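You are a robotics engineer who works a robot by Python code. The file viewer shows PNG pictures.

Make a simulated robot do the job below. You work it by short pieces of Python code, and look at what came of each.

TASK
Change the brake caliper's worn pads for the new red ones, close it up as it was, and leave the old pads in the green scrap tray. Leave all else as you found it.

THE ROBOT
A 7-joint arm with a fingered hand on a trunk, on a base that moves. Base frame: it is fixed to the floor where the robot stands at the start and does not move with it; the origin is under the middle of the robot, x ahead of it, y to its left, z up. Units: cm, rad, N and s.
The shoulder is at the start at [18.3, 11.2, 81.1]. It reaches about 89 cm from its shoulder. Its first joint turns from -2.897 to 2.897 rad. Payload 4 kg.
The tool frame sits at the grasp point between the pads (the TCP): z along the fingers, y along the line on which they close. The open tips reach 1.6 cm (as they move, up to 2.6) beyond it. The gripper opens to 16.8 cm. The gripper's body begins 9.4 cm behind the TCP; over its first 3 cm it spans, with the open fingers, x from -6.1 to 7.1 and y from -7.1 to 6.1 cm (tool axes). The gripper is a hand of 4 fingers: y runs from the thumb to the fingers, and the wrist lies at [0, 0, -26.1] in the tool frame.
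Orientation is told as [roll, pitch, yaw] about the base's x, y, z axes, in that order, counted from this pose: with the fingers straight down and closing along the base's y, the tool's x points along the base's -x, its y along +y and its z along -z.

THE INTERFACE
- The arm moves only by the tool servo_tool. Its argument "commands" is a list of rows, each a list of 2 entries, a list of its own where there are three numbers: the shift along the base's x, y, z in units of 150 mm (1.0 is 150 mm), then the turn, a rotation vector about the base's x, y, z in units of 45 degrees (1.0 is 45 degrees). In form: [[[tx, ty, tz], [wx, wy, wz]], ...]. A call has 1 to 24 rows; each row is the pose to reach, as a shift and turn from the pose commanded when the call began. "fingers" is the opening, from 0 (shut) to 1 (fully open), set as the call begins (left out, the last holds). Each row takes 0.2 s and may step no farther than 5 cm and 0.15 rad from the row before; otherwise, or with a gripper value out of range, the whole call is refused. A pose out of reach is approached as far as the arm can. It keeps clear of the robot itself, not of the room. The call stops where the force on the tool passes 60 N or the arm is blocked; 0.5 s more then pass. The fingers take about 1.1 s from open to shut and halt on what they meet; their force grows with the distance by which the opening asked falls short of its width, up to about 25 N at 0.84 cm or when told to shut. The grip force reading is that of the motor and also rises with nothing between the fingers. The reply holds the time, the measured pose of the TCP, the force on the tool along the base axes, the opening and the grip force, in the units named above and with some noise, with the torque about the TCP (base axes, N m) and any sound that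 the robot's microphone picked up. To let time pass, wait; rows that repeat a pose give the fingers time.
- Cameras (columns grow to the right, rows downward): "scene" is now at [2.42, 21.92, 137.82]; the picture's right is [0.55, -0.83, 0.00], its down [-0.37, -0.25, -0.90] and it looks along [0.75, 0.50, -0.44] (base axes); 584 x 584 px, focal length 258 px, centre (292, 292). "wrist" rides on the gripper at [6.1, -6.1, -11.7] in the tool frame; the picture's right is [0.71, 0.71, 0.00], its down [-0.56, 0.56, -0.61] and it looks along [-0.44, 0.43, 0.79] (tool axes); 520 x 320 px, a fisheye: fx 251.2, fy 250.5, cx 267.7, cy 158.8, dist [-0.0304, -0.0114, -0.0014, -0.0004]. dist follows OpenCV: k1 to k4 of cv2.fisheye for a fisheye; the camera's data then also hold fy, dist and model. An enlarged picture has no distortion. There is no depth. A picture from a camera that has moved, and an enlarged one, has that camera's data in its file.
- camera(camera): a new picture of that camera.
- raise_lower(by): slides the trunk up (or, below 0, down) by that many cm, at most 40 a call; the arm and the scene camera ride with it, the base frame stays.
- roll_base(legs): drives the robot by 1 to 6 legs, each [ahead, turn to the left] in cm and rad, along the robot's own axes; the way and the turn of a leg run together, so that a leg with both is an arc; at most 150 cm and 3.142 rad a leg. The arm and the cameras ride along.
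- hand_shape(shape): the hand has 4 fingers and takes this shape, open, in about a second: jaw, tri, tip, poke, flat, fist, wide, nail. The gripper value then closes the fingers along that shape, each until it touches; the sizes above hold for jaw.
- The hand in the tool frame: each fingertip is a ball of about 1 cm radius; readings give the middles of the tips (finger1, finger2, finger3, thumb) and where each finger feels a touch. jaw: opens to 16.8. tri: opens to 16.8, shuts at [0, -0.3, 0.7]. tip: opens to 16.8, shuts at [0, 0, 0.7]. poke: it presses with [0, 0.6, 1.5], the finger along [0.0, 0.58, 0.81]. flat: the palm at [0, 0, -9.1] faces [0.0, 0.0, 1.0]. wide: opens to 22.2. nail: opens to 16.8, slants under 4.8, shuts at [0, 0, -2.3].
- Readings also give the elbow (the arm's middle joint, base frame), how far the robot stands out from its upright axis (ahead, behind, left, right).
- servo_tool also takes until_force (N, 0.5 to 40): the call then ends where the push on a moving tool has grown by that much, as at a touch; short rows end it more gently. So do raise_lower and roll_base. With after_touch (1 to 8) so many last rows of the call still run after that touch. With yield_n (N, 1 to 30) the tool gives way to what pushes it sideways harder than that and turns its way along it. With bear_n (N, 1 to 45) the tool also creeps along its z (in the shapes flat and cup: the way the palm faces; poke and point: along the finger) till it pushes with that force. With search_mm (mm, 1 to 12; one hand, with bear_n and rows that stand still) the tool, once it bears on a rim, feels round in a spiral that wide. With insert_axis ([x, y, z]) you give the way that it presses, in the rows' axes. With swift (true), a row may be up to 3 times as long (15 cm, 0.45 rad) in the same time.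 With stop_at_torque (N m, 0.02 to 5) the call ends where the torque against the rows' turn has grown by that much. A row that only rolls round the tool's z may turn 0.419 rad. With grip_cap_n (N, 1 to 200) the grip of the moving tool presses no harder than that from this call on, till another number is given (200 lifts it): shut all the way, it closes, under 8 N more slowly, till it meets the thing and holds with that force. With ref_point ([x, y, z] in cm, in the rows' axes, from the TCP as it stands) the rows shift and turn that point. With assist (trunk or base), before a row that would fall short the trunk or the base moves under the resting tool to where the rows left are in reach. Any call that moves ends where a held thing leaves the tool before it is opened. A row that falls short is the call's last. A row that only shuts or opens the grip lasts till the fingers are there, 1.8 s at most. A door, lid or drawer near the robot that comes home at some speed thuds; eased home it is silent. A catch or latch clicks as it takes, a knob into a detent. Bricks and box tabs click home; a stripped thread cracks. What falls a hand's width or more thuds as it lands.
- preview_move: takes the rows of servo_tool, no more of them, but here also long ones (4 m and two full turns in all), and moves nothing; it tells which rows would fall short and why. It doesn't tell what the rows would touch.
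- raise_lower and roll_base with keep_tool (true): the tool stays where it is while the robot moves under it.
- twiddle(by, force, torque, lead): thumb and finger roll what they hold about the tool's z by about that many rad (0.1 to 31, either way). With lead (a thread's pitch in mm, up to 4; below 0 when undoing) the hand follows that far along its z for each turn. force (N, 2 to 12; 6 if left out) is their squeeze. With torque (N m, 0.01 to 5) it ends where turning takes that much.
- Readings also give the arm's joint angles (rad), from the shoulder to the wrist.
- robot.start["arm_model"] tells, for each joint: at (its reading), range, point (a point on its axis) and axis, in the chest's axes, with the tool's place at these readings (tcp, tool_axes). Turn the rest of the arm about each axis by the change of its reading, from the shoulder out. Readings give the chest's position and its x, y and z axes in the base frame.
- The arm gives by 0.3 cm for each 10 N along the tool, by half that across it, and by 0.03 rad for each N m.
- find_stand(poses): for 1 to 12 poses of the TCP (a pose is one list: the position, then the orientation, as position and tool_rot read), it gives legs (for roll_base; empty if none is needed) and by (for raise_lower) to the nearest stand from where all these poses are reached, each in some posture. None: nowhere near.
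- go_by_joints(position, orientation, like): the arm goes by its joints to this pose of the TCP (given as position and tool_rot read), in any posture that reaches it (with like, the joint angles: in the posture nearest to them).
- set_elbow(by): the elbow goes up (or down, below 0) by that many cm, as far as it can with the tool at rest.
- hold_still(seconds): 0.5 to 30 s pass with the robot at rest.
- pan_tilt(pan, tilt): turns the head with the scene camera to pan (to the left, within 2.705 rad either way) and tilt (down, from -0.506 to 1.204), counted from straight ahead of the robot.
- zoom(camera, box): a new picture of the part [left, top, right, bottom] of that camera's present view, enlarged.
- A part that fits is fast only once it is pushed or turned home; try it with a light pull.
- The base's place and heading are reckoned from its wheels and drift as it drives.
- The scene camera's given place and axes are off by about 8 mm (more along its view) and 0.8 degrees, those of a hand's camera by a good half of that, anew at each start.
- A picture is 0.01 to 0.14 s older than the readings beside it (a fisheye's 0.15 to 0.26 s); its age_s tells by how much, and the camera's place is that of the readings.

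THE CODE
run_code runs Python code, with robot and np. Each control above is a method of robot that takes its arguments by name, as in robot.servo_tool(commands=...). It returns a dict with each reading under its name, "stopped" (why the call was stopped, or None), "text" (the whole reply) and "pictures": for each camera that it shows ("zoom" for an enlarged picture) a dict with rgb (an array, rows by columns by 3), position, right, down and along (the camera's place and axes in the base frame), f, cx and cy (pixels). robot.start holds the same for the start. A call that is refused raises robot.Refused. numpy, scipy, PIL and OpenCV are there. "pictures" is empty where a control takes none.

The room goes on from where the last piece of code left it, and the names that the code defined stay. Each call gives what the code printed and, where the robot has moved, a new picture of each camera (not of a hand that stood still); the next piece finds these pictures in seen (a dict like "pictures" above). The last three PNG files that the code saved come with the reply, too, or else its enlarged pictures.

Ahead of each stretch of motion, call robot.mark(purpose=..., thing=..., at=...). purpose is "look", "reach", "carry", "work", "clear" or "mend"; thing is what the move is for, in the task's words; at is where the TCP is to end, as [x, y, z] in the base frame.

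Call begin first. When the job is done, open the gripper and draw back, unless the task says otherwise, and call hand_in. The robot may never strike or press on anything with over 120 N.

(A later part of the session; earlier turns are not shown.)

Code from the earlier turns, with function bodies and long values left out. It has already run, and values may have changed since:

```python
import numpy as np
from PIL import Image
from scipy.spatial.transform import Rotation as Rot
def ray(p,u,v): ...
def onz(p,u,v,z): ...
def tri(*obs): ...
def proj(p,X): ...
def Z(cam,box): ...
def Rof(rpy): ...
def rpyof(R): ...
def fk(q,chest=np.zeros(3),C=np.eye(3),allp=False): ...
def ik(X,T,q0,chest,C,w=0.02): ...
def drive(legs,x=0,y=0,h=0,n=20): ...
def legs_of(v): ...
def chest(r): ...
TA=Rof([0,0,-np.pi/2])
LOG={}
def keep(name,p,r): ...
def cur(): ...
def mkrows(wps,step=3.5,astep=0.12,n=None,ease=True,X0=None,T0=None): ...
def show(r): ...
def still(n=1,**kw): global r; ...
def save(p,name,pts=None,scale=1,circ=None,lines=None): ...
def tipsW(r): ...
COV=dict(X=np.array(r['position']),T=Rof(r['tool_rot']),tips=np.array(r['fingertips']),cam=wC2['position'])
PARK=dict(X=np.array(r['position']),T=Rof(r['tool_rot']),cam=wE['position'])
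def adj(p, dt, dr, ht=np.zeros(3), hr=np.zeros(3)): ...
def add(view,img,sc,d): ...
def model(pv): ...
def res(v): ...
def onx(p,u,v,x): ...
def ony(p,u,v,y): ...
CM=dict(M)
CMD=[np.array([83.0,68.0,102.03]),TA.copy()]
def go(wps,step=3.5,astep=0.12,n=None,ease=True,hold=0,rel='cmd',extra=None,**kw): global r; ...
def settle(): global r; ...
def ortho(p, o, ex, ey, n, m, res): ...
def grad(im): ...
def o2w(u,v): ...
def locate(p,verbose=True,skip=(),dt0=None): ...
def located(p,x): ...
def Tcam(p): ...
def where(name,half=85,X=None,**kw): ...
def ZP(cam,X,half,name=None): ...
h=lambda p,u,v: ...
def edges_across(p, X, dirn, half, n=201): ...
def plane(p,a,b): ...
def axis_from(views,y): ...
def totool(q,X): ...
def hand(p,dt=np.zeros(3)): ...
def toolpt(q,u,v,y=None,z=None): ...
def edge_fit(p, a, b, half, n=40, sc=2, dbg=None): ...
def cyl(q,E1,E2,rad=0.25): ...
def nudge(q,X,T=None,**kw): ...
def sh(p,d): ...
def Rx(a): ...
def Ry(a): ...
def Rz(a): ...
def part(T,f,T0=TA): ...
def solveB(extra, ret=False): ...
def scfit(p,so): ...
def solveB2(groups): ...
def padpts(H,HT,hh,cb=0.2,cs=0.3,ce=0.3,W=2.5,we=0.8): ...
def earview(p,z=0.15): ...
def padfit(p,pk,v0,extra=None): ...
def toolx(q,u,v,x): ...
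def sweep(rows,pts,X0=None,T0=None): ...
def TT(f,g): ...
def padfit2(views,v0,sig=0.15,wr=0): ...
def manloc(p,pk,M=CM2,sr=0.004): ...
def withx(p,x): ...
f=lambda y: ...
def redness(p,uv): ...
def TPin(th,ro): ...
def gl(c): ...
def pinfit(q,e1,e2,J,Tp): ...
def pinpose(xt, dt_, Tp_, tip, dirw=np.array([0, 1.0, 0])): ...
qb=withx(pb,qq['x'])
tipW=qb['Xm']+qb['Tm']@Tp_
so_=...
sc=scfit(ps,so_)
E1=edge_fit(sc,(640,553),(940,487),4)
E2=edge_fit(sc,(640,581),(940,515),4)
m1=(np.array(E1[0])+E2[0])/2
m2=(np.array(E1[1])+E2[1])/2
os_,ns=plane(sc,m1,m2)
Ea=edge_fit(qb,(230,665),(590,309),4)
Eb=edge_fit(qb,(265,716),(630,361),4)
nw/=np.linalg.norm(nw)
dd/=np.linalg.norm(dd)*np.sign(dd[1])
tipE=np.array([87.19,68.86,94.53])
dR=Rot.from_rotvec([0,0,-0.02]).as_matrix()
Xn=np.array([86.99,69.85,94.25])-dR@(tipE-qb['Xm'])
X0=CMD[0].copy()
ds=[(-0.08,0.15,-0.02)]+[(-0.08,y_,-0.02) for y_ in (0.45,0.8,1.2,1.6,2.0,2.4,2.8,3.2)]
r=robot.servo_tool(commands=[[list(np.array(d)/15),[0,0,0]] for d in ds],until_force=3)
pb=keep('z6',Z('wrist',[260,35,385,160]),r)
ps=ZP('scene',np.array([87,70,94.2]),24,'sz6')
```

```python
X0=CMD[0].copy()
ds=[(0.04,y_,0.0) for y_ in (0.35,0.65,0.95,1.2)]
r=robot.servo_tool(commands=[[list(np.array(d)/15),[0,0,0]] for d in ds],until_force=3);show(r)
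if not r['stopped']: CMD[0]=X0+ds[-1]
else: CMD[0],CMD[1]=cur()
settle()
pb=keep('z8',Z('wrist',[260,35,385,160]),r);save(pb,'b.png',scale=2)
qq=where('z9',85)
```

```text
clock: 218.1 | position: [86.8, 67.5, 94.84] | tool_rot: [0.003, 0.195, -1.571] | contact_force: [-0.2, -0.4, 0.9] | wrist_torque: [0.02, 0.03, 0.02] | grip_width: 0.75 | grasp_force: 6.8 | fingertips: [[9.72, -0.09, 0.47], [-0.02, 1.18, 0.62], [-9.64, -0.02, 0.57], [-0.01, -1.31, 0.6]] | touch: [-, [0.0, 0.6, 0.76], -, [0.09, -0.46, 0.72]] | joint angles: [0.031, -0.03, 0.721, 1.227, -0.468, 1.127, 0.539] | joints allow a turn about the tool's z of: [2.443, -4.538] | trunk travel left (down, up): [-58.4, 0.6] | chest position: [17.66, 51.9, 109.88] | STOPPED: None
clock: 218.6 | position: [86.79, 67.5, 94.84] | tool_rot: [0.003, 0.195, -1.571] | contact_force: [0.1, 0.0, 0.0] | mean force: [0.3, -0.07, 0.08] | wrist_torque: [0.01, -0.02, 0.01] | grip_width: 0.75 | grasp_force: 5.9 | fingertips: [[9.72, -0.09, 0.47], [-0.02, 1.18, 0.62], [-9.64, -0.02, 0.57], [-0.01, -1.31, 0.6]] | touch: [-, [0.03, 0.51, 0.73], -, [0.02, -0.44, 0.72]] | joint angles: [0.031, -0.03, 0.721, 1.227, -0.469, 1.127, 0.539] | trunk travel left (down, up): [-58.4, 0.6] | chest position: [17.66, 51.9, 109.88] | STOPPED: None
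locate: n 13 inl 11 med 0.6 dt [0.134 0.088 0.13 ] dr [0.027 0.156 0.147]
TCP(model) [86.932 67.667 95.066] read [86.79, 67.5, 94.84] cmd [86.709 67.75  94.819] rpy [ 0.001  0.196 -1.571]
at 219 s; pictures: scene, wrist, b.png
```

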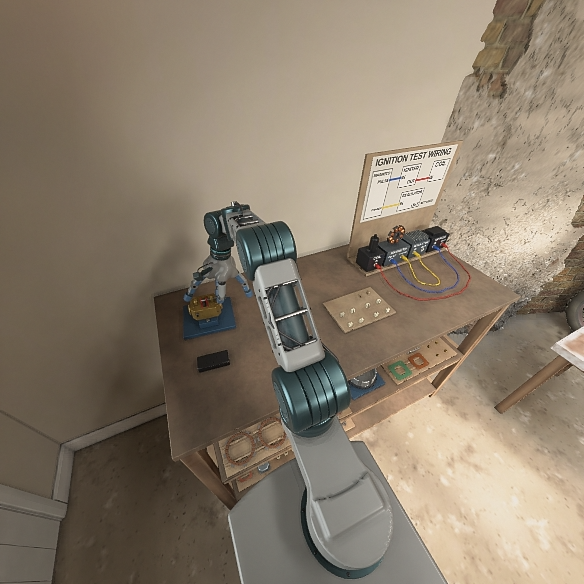

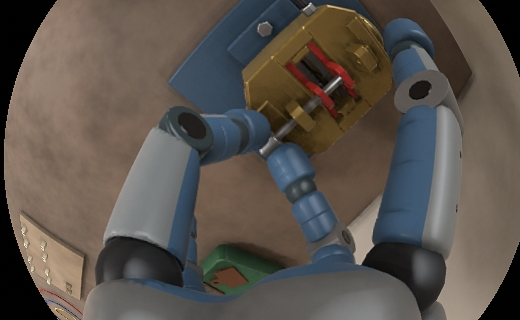

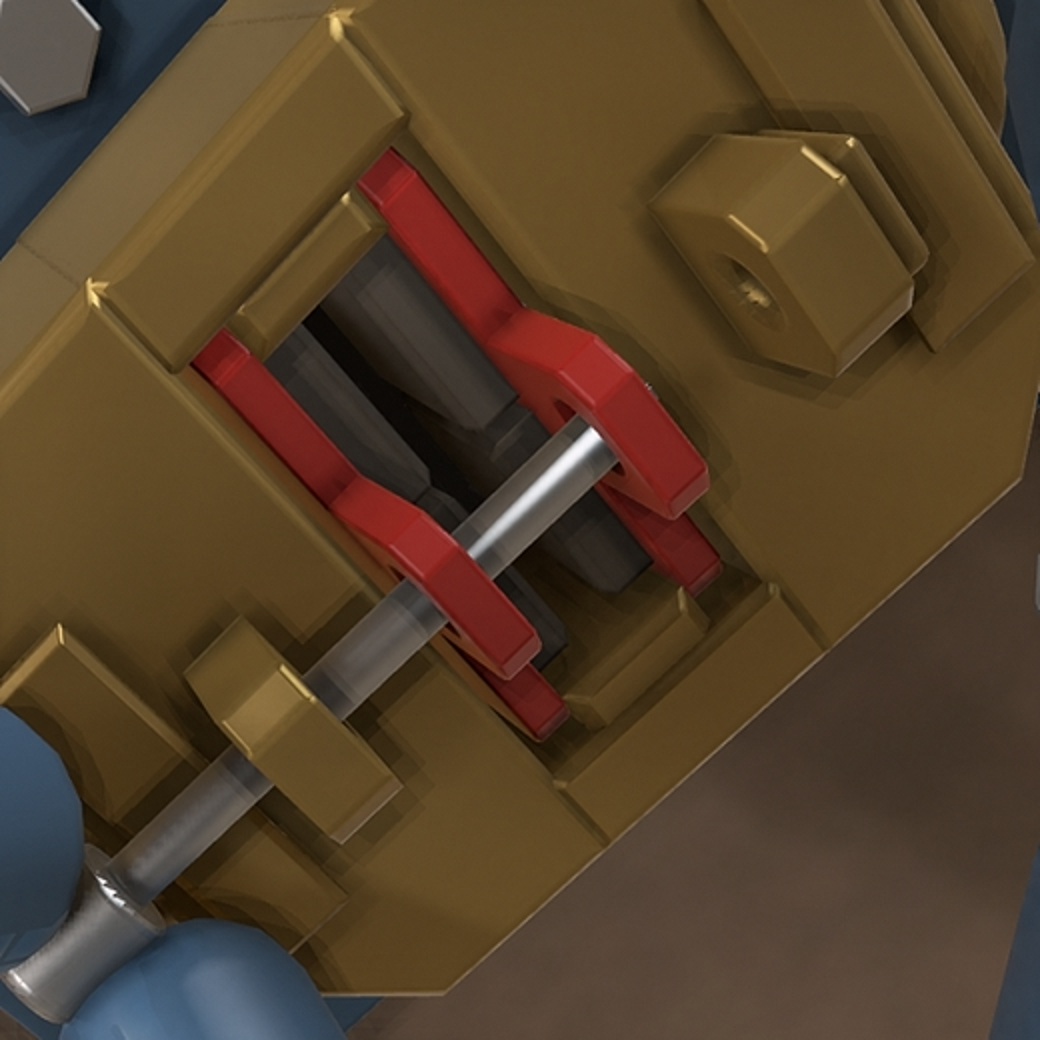

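```python
X0=CMD[0].copy()
robot.mark(purpose="reach",thing="retaining pin head",at=(X0+[0,-2.1,0]).round(2).tolist())
ds=[(0,0,0),(0,-0.15,0),(0.02,-0.7,0),(0.04,-1.5,0),(0.05,-2.15,0)]
r=robot.servo_tool(commands=[[list(np.array(d)/15),[0,0,0]] for d in ds],fingers=0.11);show(r)
if not r['stopped']: CMD[0]=X0+ds[-1]
else: CMD[0],CMD[1]=cur()
settle()
pb=keep('a1',Z('wrist',[255,35,385,165]),r);qq=where('a2',85);qb=withx(pb,qq['x'])
save(qb,'b.png',scale=2,pts=[[87,y_,94.22] for y_ in (67.33,68.53,70.1)])
```

```text
clock: 220.7 | position: [86.89, 65.5, 94.92] | tool_rot: [0.003, 0.197, -1.569] | contact_force: [-0.9, 0.4, 0.4] | wrist_torque: [0.01, -0.02, 0.0] | grip_width: 2.04 | grasp_force: 0.0 | fingertips: [[12.44, -0.04, -1.29], [-0.04, 1.87, 0.59], [-12.44, -0.04, -1.19], [0.02, -1.96, 0.66]] | joint angles: [0.058, -0.019, 0.705, 1.25, -0.469, 1.126, 0.504] | joints allow a turn about the tool's z of: [2.443, -4.538] | trunk travel left (down, up): [-58.4, 0.6] | chest position: [17.65, 51.9, 109.89] | STOPPED: None
clock: 221.2 | position: [86.89, 65.51, 94.87] | tool_rot: [0.003, 0.194, -1.569] | contact_force: [0.5, -0.1, -0.2] | mean force: [-0.48, -0.06, 0.24] | wrist_torque: [-0.02, 0.01, 0.0] | grip_width: 2.04 | grasp_force: 0.0 | fingertips: [[12.44, -0.04, -1.29], [-0.04, 1.87, 0.59], [-12.44, -0.04, -1.19], [0.02, -1.96, 0.66]] | joint angles: [0.058, -0.019, 0.705, 1.25, -0.469, 1.126, 0.504] | trunk travel left (down, up): [-58.4, 0.6] | chest position: [17.66, 51.9, 109.88] | STOPPED: None
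locate: n 14 inl 10 med 1.43 dt [ 0.224 -0.051  0.012] dr [-0.002  0.199  0.052]
TCP(model) [86.923 65.552 95.162] read [86.89, 65.51, 94.87] cmd [86.759 65.6   94.819] rpy [ 0.001  0.197 -1.569]
at 221 s; pictures: scene, wrist, b.png
```

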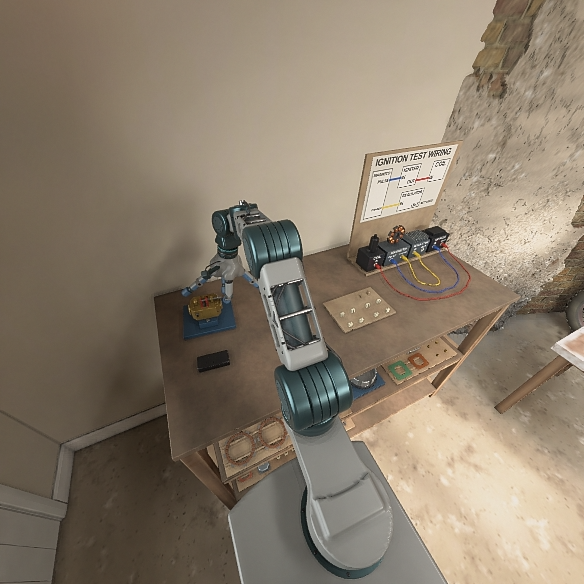

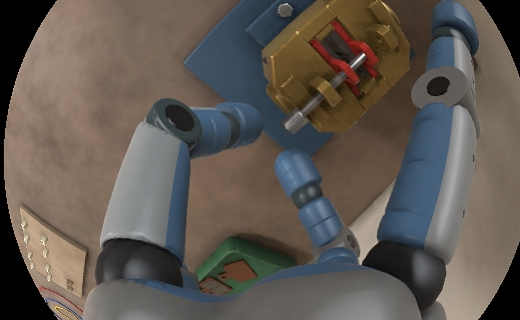

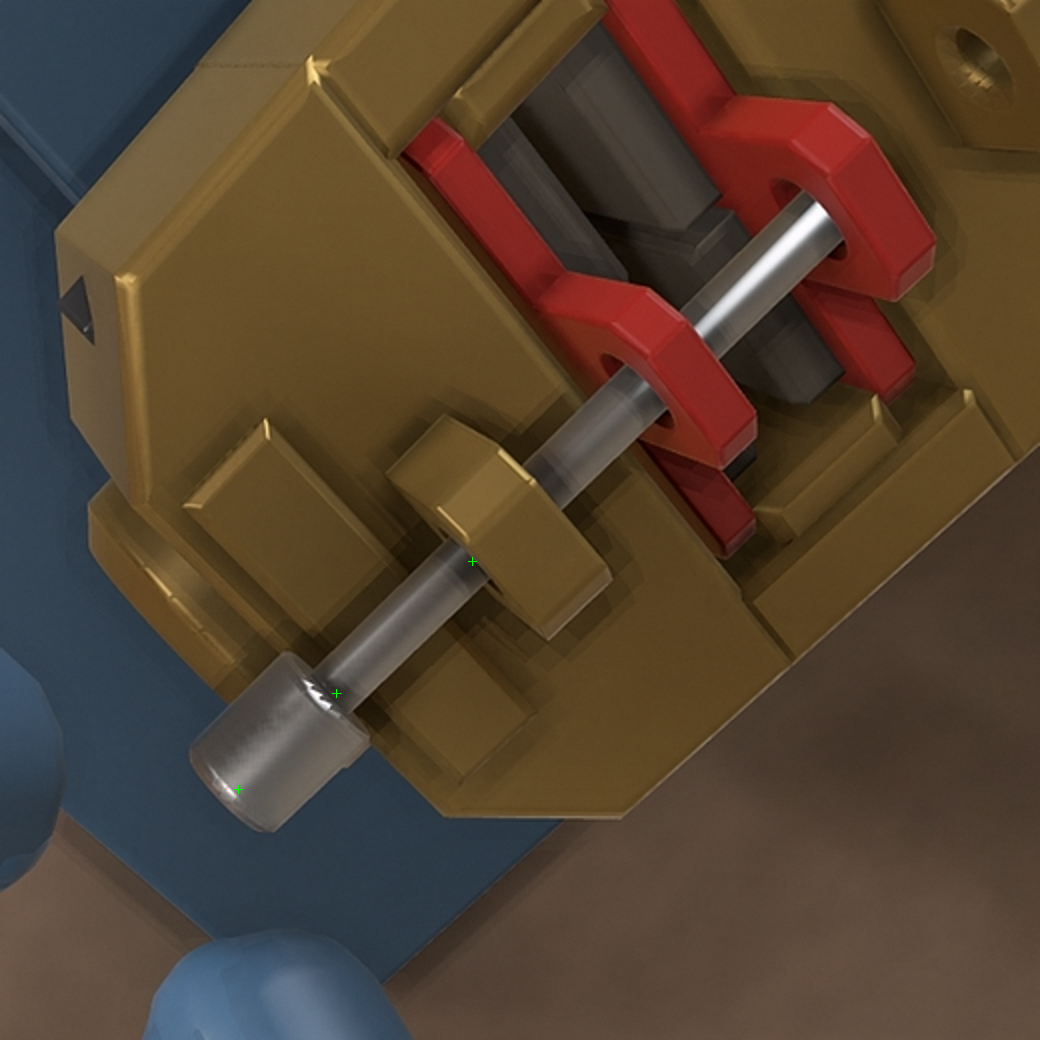

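```python
X0=CMD[0].copy()
robot.mark(purpose="work",thing="retaining pin",at=[86.85,67.55,94.8])
ds=[(0,0,0)]+[(0.04,y_,-0.05) for y_ in (0.3,0.6,0.9,1.2,1.5,1.75,2.0,2.2,2.4,2.6)]
r=robot.servo_tool(commands=[[list(np.array(d)/15),[0,0,0]] for d in ds],fingers=0.0,grip_cap_n=8,until_force=8);print(r['text'])
if not r['stopped']: CMD[0]=X0+ds[-1]
else: CMD[0],CMD[1]=cur()
settle()
pb=keep('a3',Z('wrist',[255,45,385,175]),r);qq=where('a4',85);qb=withx(pb,qq['x'])
save(qb,'b.png',scale=2,pts=[[87,y_,94.22] for y_ in (68.9,70.1)])
ps=ZP('scene',np.array([87,71,94.2]),24,'sa3');save(ps,'a.png',scale=2)
```

```text
clock: 224.4
position: [86.97, 67.77, 94.82]
tool_rot: [0.001, 0.194, -1.571]
contact_force: [-0.3, -4.0, 2.2]
wrist_torque: [-0.04, -0.04, -0.01]
grip_width: 0.0
grasp_force: 8.0
shape: tip
fingertips: [[9.77, -0.01, 0.3], [0.05, 0.74, 0.74], [-9.86, 0.02, 0.52], [-0.02, -0.71, 0.66]]
joint angles: [0.026, -0.026, 0.73, 1.211, -0.471, 1.134, 0.548]
elbow: [60.38, 56.11, 127.48]
joints allow a turn about the tool's z of: [2.443, -4.538]
trunk travel left (down, up): [-58.4, 0.6]
robot x, y, heading: [17.92, 52.17, 0.114]
stands out: [76.4, 25.5, 26.7, 26.7]
chest position: [17.64, 51.84, 109.89]
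chest axes: [[0.9937, 0.1116, 0.0002], [-0.1116, 0.9937, 0.0005], [-0.0001, -0.0006, 1.0]]
head pan, tilt: [-0.419, 0.75]
clock: 224.9 | position: [86.97, 67.78, 94.82] | tool_rot: [0.001, 0.194, -1.577] | contact_force: [-0.6, -7.4, 2.4] | mean force: [-0.08, -5.66, 2.12] | wrist_torque: [-0.11, -0.05, -0.03] | grip_width: 0.0 | grasp_force: 7.2 | fingertips: [[9.83, 0.03, 0.45], [-0.08, 0.69, 0.56], [-9.86, 0.02, 0.52], [-0.02, -0.71, 0.66]] | joint angles: [0.024, -0.026, 0.73, 1.21, -0.468, 1.136, 0.55] | trunk travel left (down, up): [-58.4, 0.6] | chest position: [17.64, 51.83, 109.88] | STOPPED: None
locate: n 15 inl 14 med 0.86 dt [ 0.156 -0.033  0.03 ] dr [-0.028  0.266  1.075]
TCP(model) [87.075 67.814 95.107] read [86.97, 67.78, 94.82] cmd [86.799 68.2   94.769] rpy [ 0.002  0.194 -1.574]
at 225 s; pictures: scene, wrist, b.png, a.png
```

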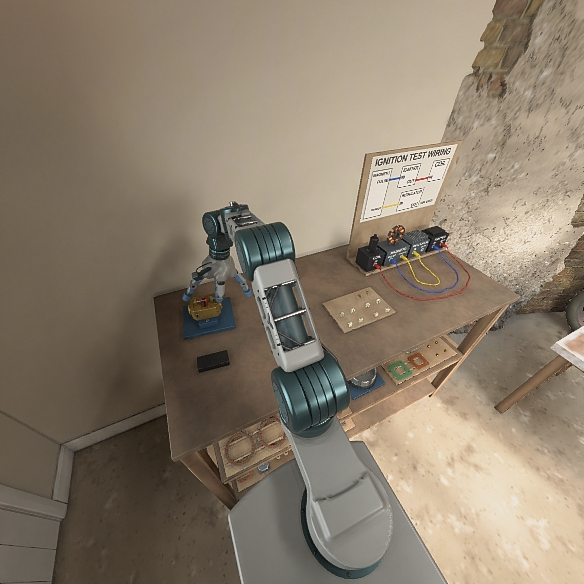

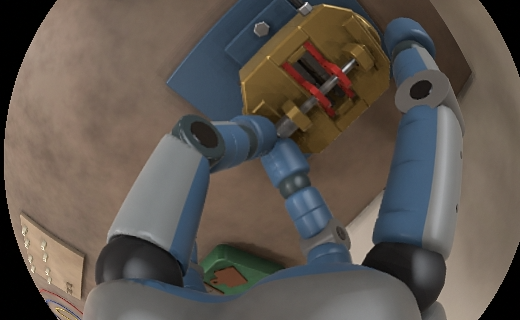

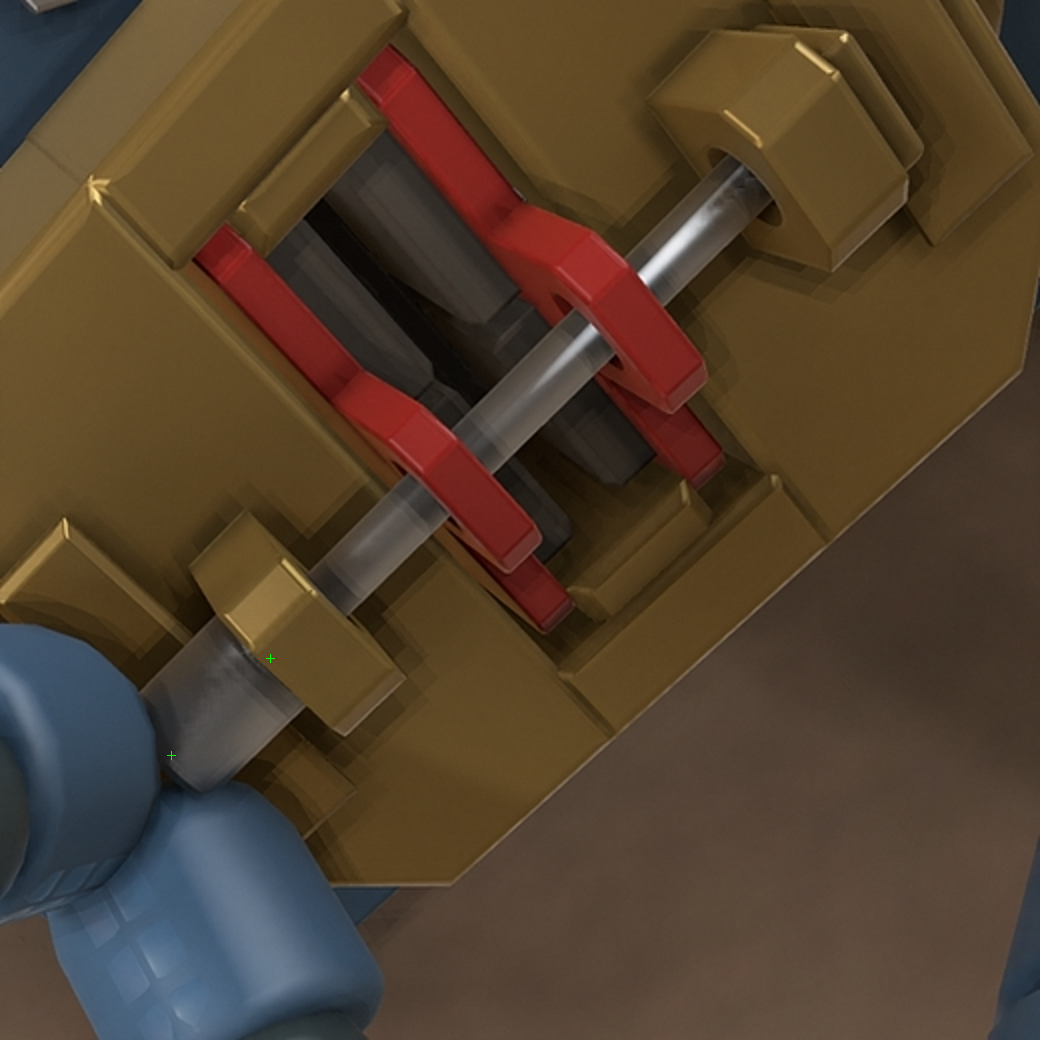

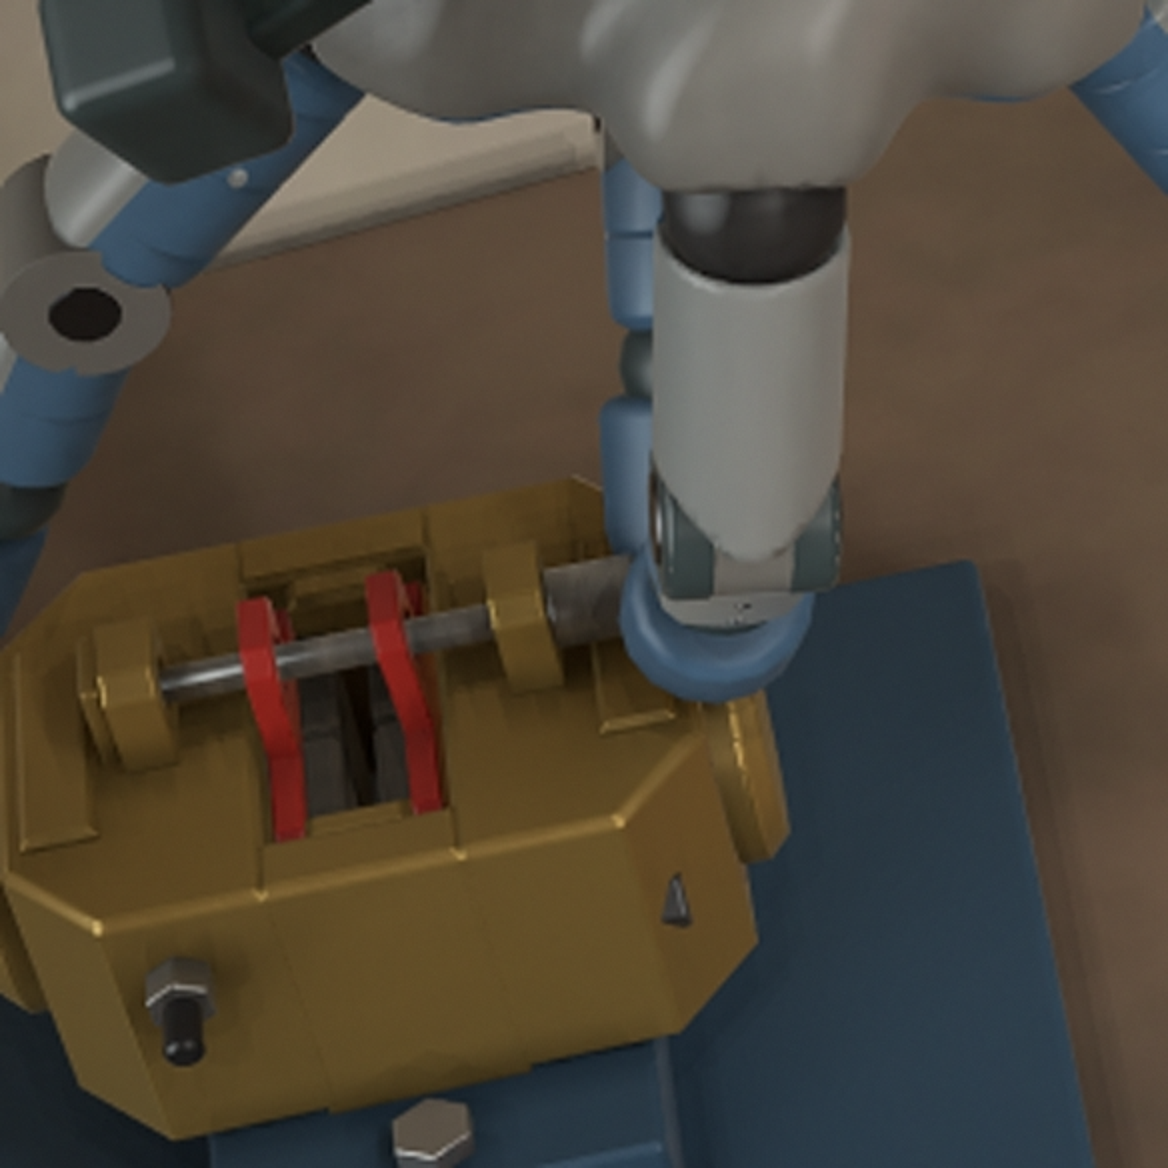

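```python
print({k:v for k,v in PARK.items()} if isinstance(PARK,dict) else PARK)
print({k:v for k,v in COV.items() if k not in('q','img')} if isinstance(COV,dict) else COV)
Xh=np.array([67.65,72.92,91.0])
wps=[(CMD[0]+[0,-1.2,0.3],None),(np.array([84.5,66.8,98.2]),part(TA,0.3,CMD[1])),(np.array([73,71.5,96]),TA),(Xh,TA)]
rows=mkrows(wps,3.0,0.12,None,True,*CMD);print(len(rows))
S=sweep(rows,[[0,0,1.8],[9.7,0,1.6],[-9.7,0,1.6]]);print(S.round(1).reshape(len(S),-1))
print(robot.preview_move(commands=rows)['text'])
ks=['wB','wC','wC2','wD','wE','wE2','wF1','wG2','wH2']
im=Image.new('RGB',(1560,1560))
for i,k in enumerate(ks): im.paste(Image.fromarray(LOG[k]['rgb']).resize((520,520)),((i%3)*520,(i//3)*520))
im.save('a.png')
```

```text
{'X': array([67.63, 72.92, 86.87]), 'T': array([[-0.001,  1.   ,  0.001],
       [ 1.   ,  0.001,  0.004],
       [ 0.004,  0.001, -1.   ]]), 'cam': array([61.51, 79.  , 98.66])}
{'X': array([86.57, 72.85, 94.99]), 'T': array([[-0.003,  1.   ,  0.006],
       [ 1.   ,  0.003, -0.004],
       [-0.004,  0.006, -1.   ]]), 'tips': array([[ 5.27, -0.01,  0.58],
       [-0.01,  3.26,  0.55],
       [-5.12,  0.02,  0.58],
       [ 0.02, -2.52,  0.66]]), 'cam': array([ 80.34,  79.08, 106.78])}
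11
[[86.7 67.3 93.5 86.7 76.8 95.6 86.8 57.7 91.9]
 [85.6 67.1 95.6 85.5 76.7 97.4 85.6 57.5 94.3]
 [83.8 67.1 96.4 83.8 76.7 97.8 83.8 57.4 95.4]
 [81.6 67.7 96.2 81.6 77.3 97.3 81.7 58.  95.5]
 [79.1 68.8 95.8 79.1 78.4 96.5 79.1 59.1 95.5]
 [76.4 70.1 95.2 76.4 79.8 95.6 76.4 60.4 95.2]
 [74.  71.2 94.5 74.  80.9 94.7 74.  61.5 94.7]
 [71.9 71.8 93.7 71.9 81.5 93.9 71.9 62.1 93.9]
 [70.2 72.3 92.2 70.2 82.  92.4 70.2 62.6 92.4]
 [68.8 72.7 90.6 68.8 82.4 90.8 68.8 63.  90.8]
 [67.6 72.9 89.2 67.6 82.6 89.4 67.6 63.2 89.4]]
every row is in reach
fingertips at the last pose, as now bent (base frame): [[67.7, 82.6, 90.6], [68.4, 72.8, 90.5], [67.7, 63.0, 90.5], [67.0, 72.8, 90.4]]
at 225 s; pictures: scene, wrist, a.png
```

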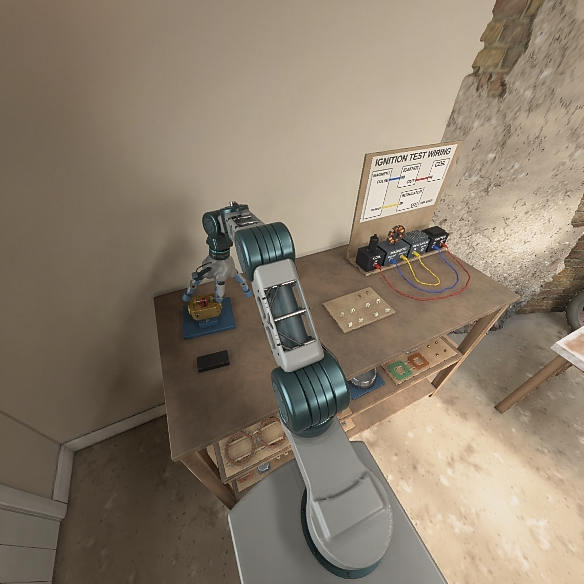

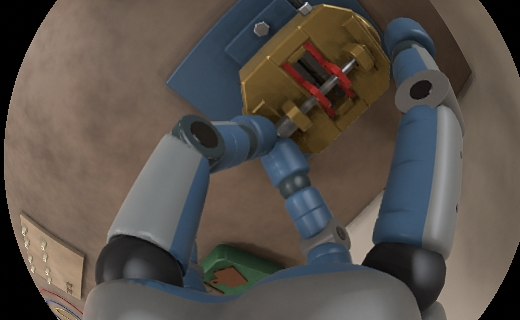

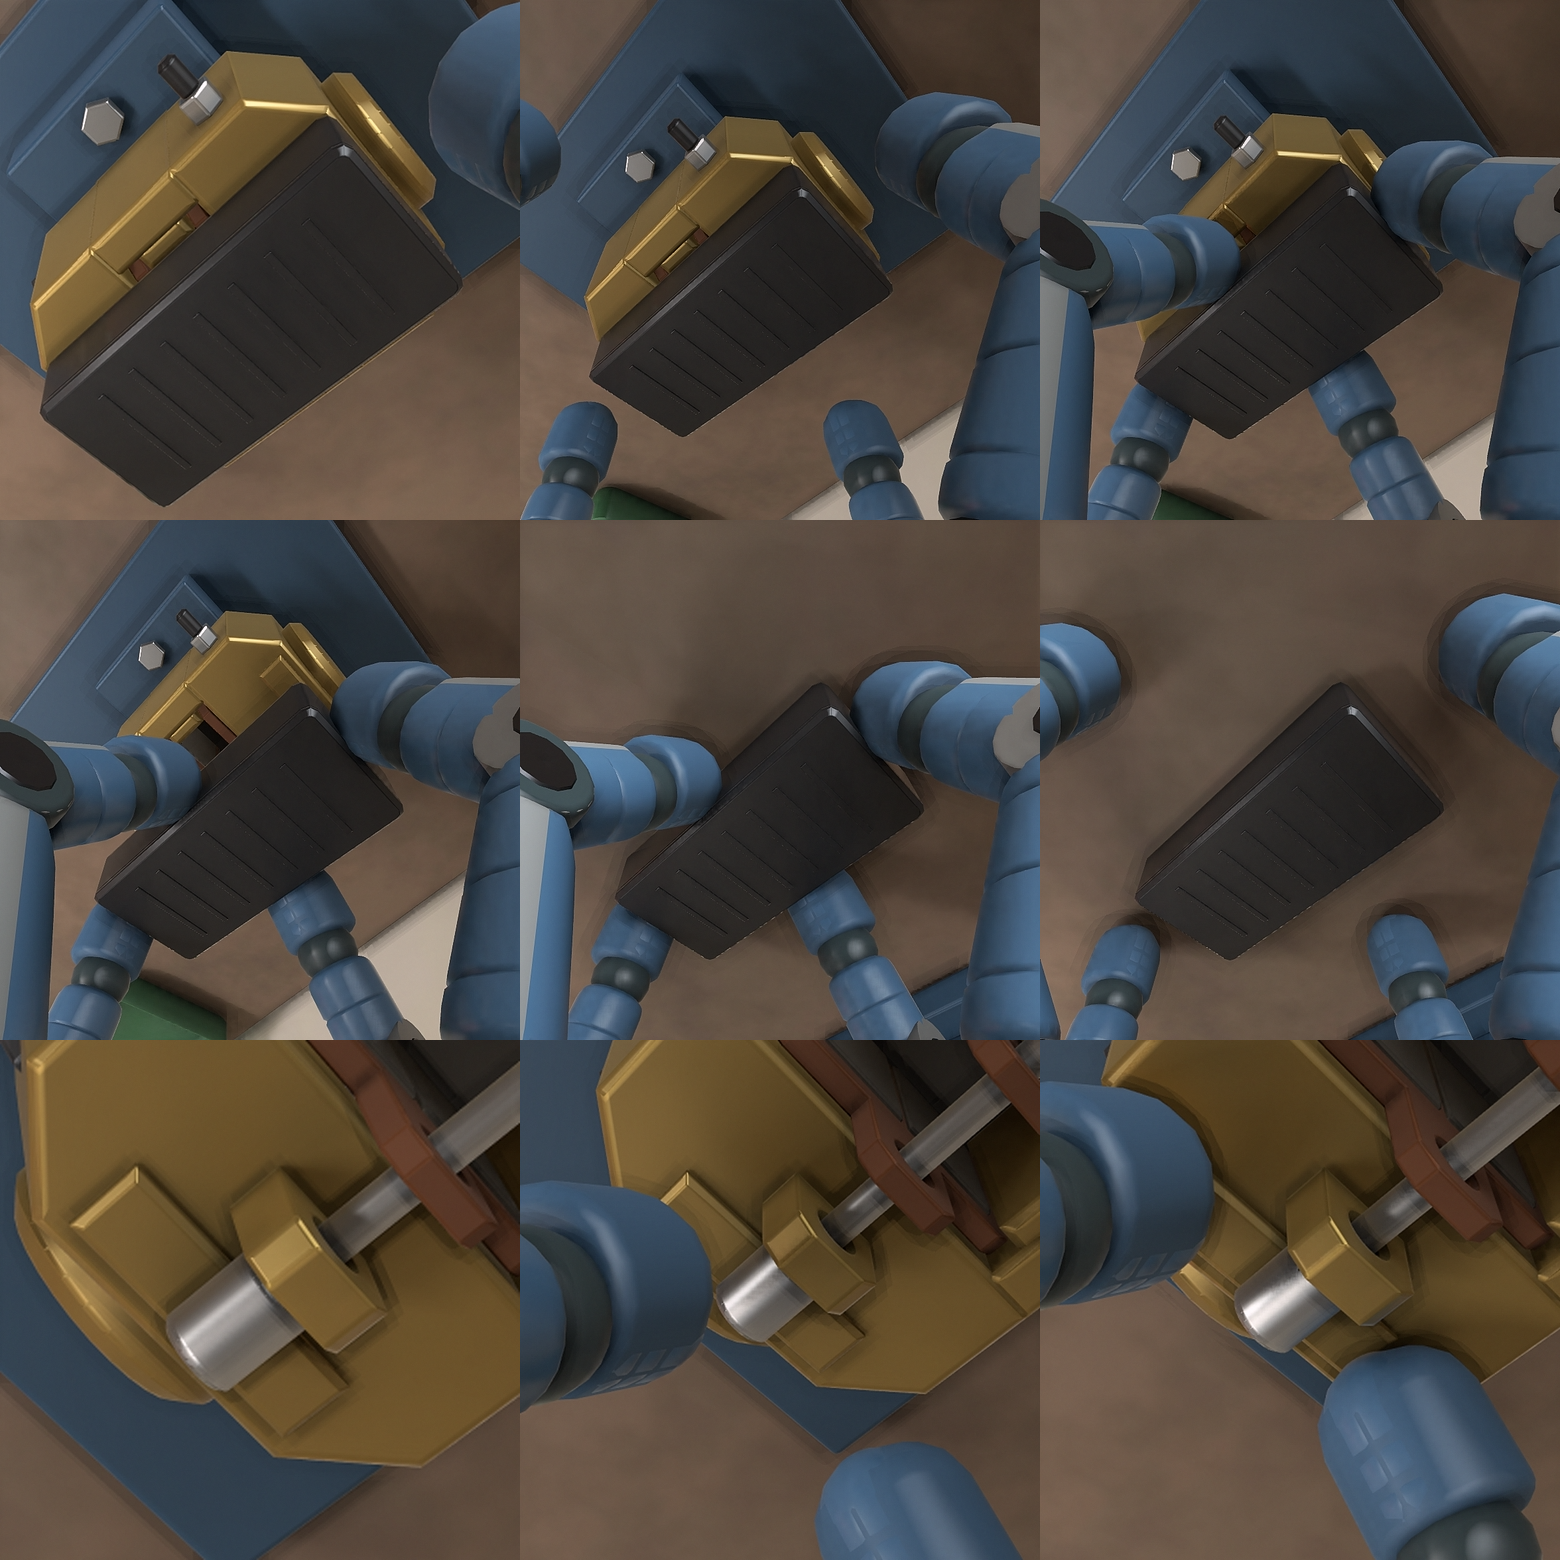

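```python
def headlines(y0):
    t=np.linspace(0,2*np.pi,40);return [np.c_[87+r_*np.cos(t),np.full(40,y_),94.22+r_*np.sin(t)] for y_,r_ in ((y0,0.45),(y0+0.1,0.55),(y0+1.1,0.55))]
g=withx(LOG['wH2'],LOG['wHL']['x']);save(g,'a.png',scale=2,lines=headlines(68.9))
pb=keep('a5',Z('wrist',[255,95,325,165]),r);qb=withx(pb,qq['x']);save(qb,'b.png',scale=2,lines=headlines(68.9))
save(qb,'c.png',scale=2)
```

```text
at 225 s; pictures: a.png, b.png, c.png
```

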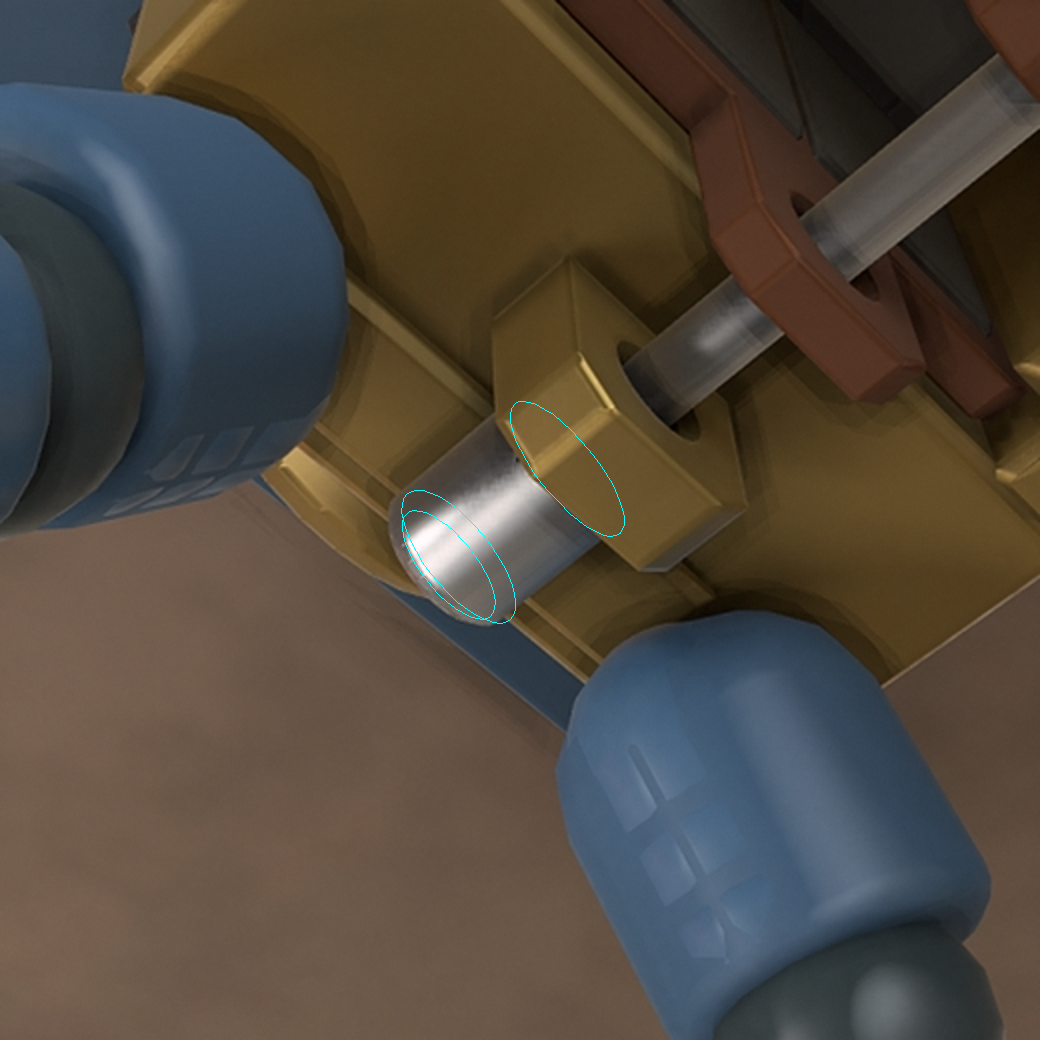

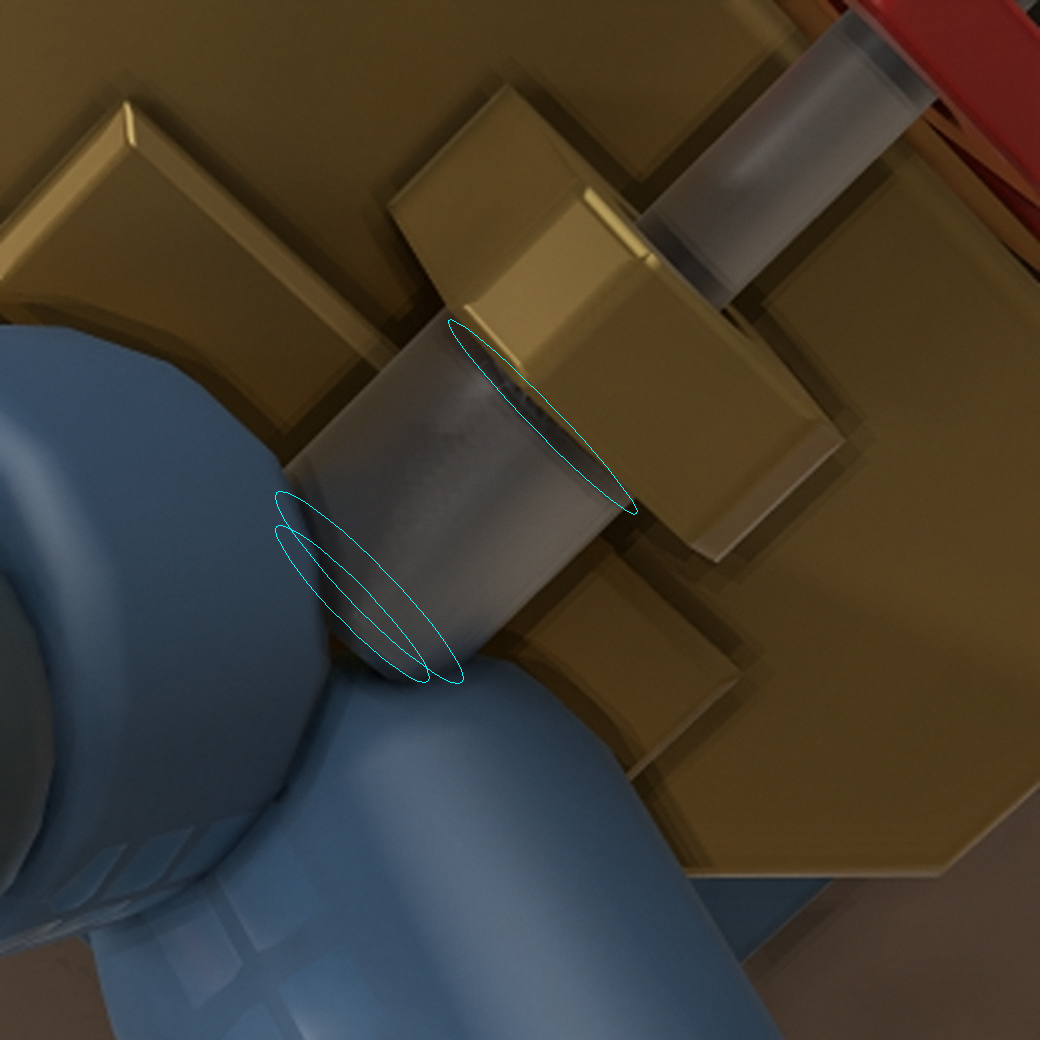

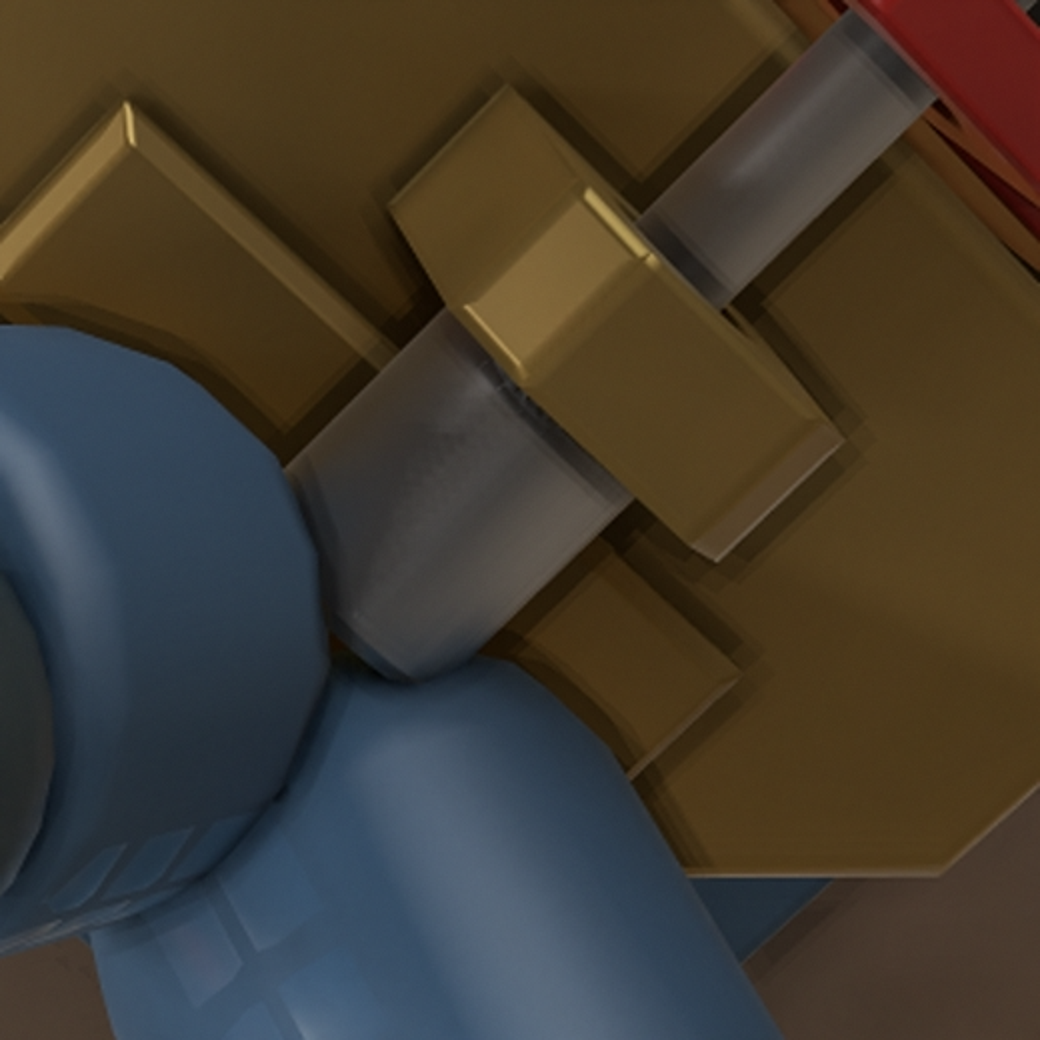

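```python
robot.mark(purpose="reach",thing="black cover",at=[67.9,73.0,87.0])
Xh=np.array([67.8,72.95,90.3])
wps=[(CMD[0]+[0.1,-1.3,0.25],None),(np.array([84.5,66.8,98.2]),part(TA,0.3,CMD[1])),(np.array([73,71.5,95.5]),TA),(Xh,TA)]
go(wps,2.7,0.12)
r=robot.hand_shape(shape='jaw');show(r)
settle()
pa=keep('b1',Z('wrist',[160,20,400,260]),r);qa=hand(pa);save(qa,'a.png',scale=2);print(qa['Xm'])
save(hand(LOG['wE2']),'b.png',scale=2);save(hand(LOG['wC2']),'c.png',scale=2)
```

```text
clock: 227.8 | position: [67.59, 72.88, 90.32] | tool_rot: [0.007, 0.004, -1.569] | contact_force: [-1.1, 0.5, 0.1] | wrist_torque: [0.01, -0.01, 0.01] | grip_width: 0.0 | grasp_force: 7.8 | fingertips: [[9.83, 0.03, 0.45], [-0.01, 0.7, 0.73], [-9.86, 0.02, 0.52], [-0.02, -0.71, 0.66]] | joint angles: [-0.138, -0.272, 0.239, 2.138, 0.0, 0.756, 0.522] | joints allow a turn about the tool's z of: [2.618, -3.665] | trunk travel left (down, up): [-58.4, 0.6] | chest position: [17.66, 51.9, 109.89] | STOPPED: None
clock: 228.7 | position: [67.58, 72.87, 90.34] | tool_rot: [0.005, 0.005, -1.568] | contact_force: [0.1, 0.0, -0.6] | wrist_torque: [0.0, 0.0, 0.02] | grip_width: 16.8 | grasp_force: 0.1 | fingertips: [[9.41, 0.08, 0.75], [-0.02, 9.04, 0.83], [-9.3, -0.03, 0.77], [0.04, -8.99, 0.88]] | joint angles: [-0.138, -0.272, 0.239, 2.138, -0.002, 0.759, 0.522] | trunk travel left (down, up): [-58.4, 0.6] | chest position: [17.65, 51.9, 109.88] | STOPPED: None
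clock: 229.2 | position: [67.58, 72.87, 90.34] | tool_rot: [0.005, 0.005, -1.568] | contact_force: [-0.3, -0.6, 0.9] | mean force: [0.1, -0.1, -0.05] | wrist_torque: [-0.03, -0.04, 0.0] | grip_width: 16.82 | grasp_force: 0.0 | fingertips: [[9.41, 0.08, 0.75], [0.06, 9.46, 0.72], [-9.3, -0.03, 0.77], [0.0, -9.42, 0.67]] | joint angles: [-0.138, -0.272, 0.239, 2.138, -0.002, 0.757, 0.522] | trunk travel left (down, up): [-58.4, 0.6] | chest position: [17.65, 51.9, 109.88] | STOPPED: None
[67.711 73.061 90.548]
at 229 s; pictures: scene, wrist, a.png, b.png, c.png
```

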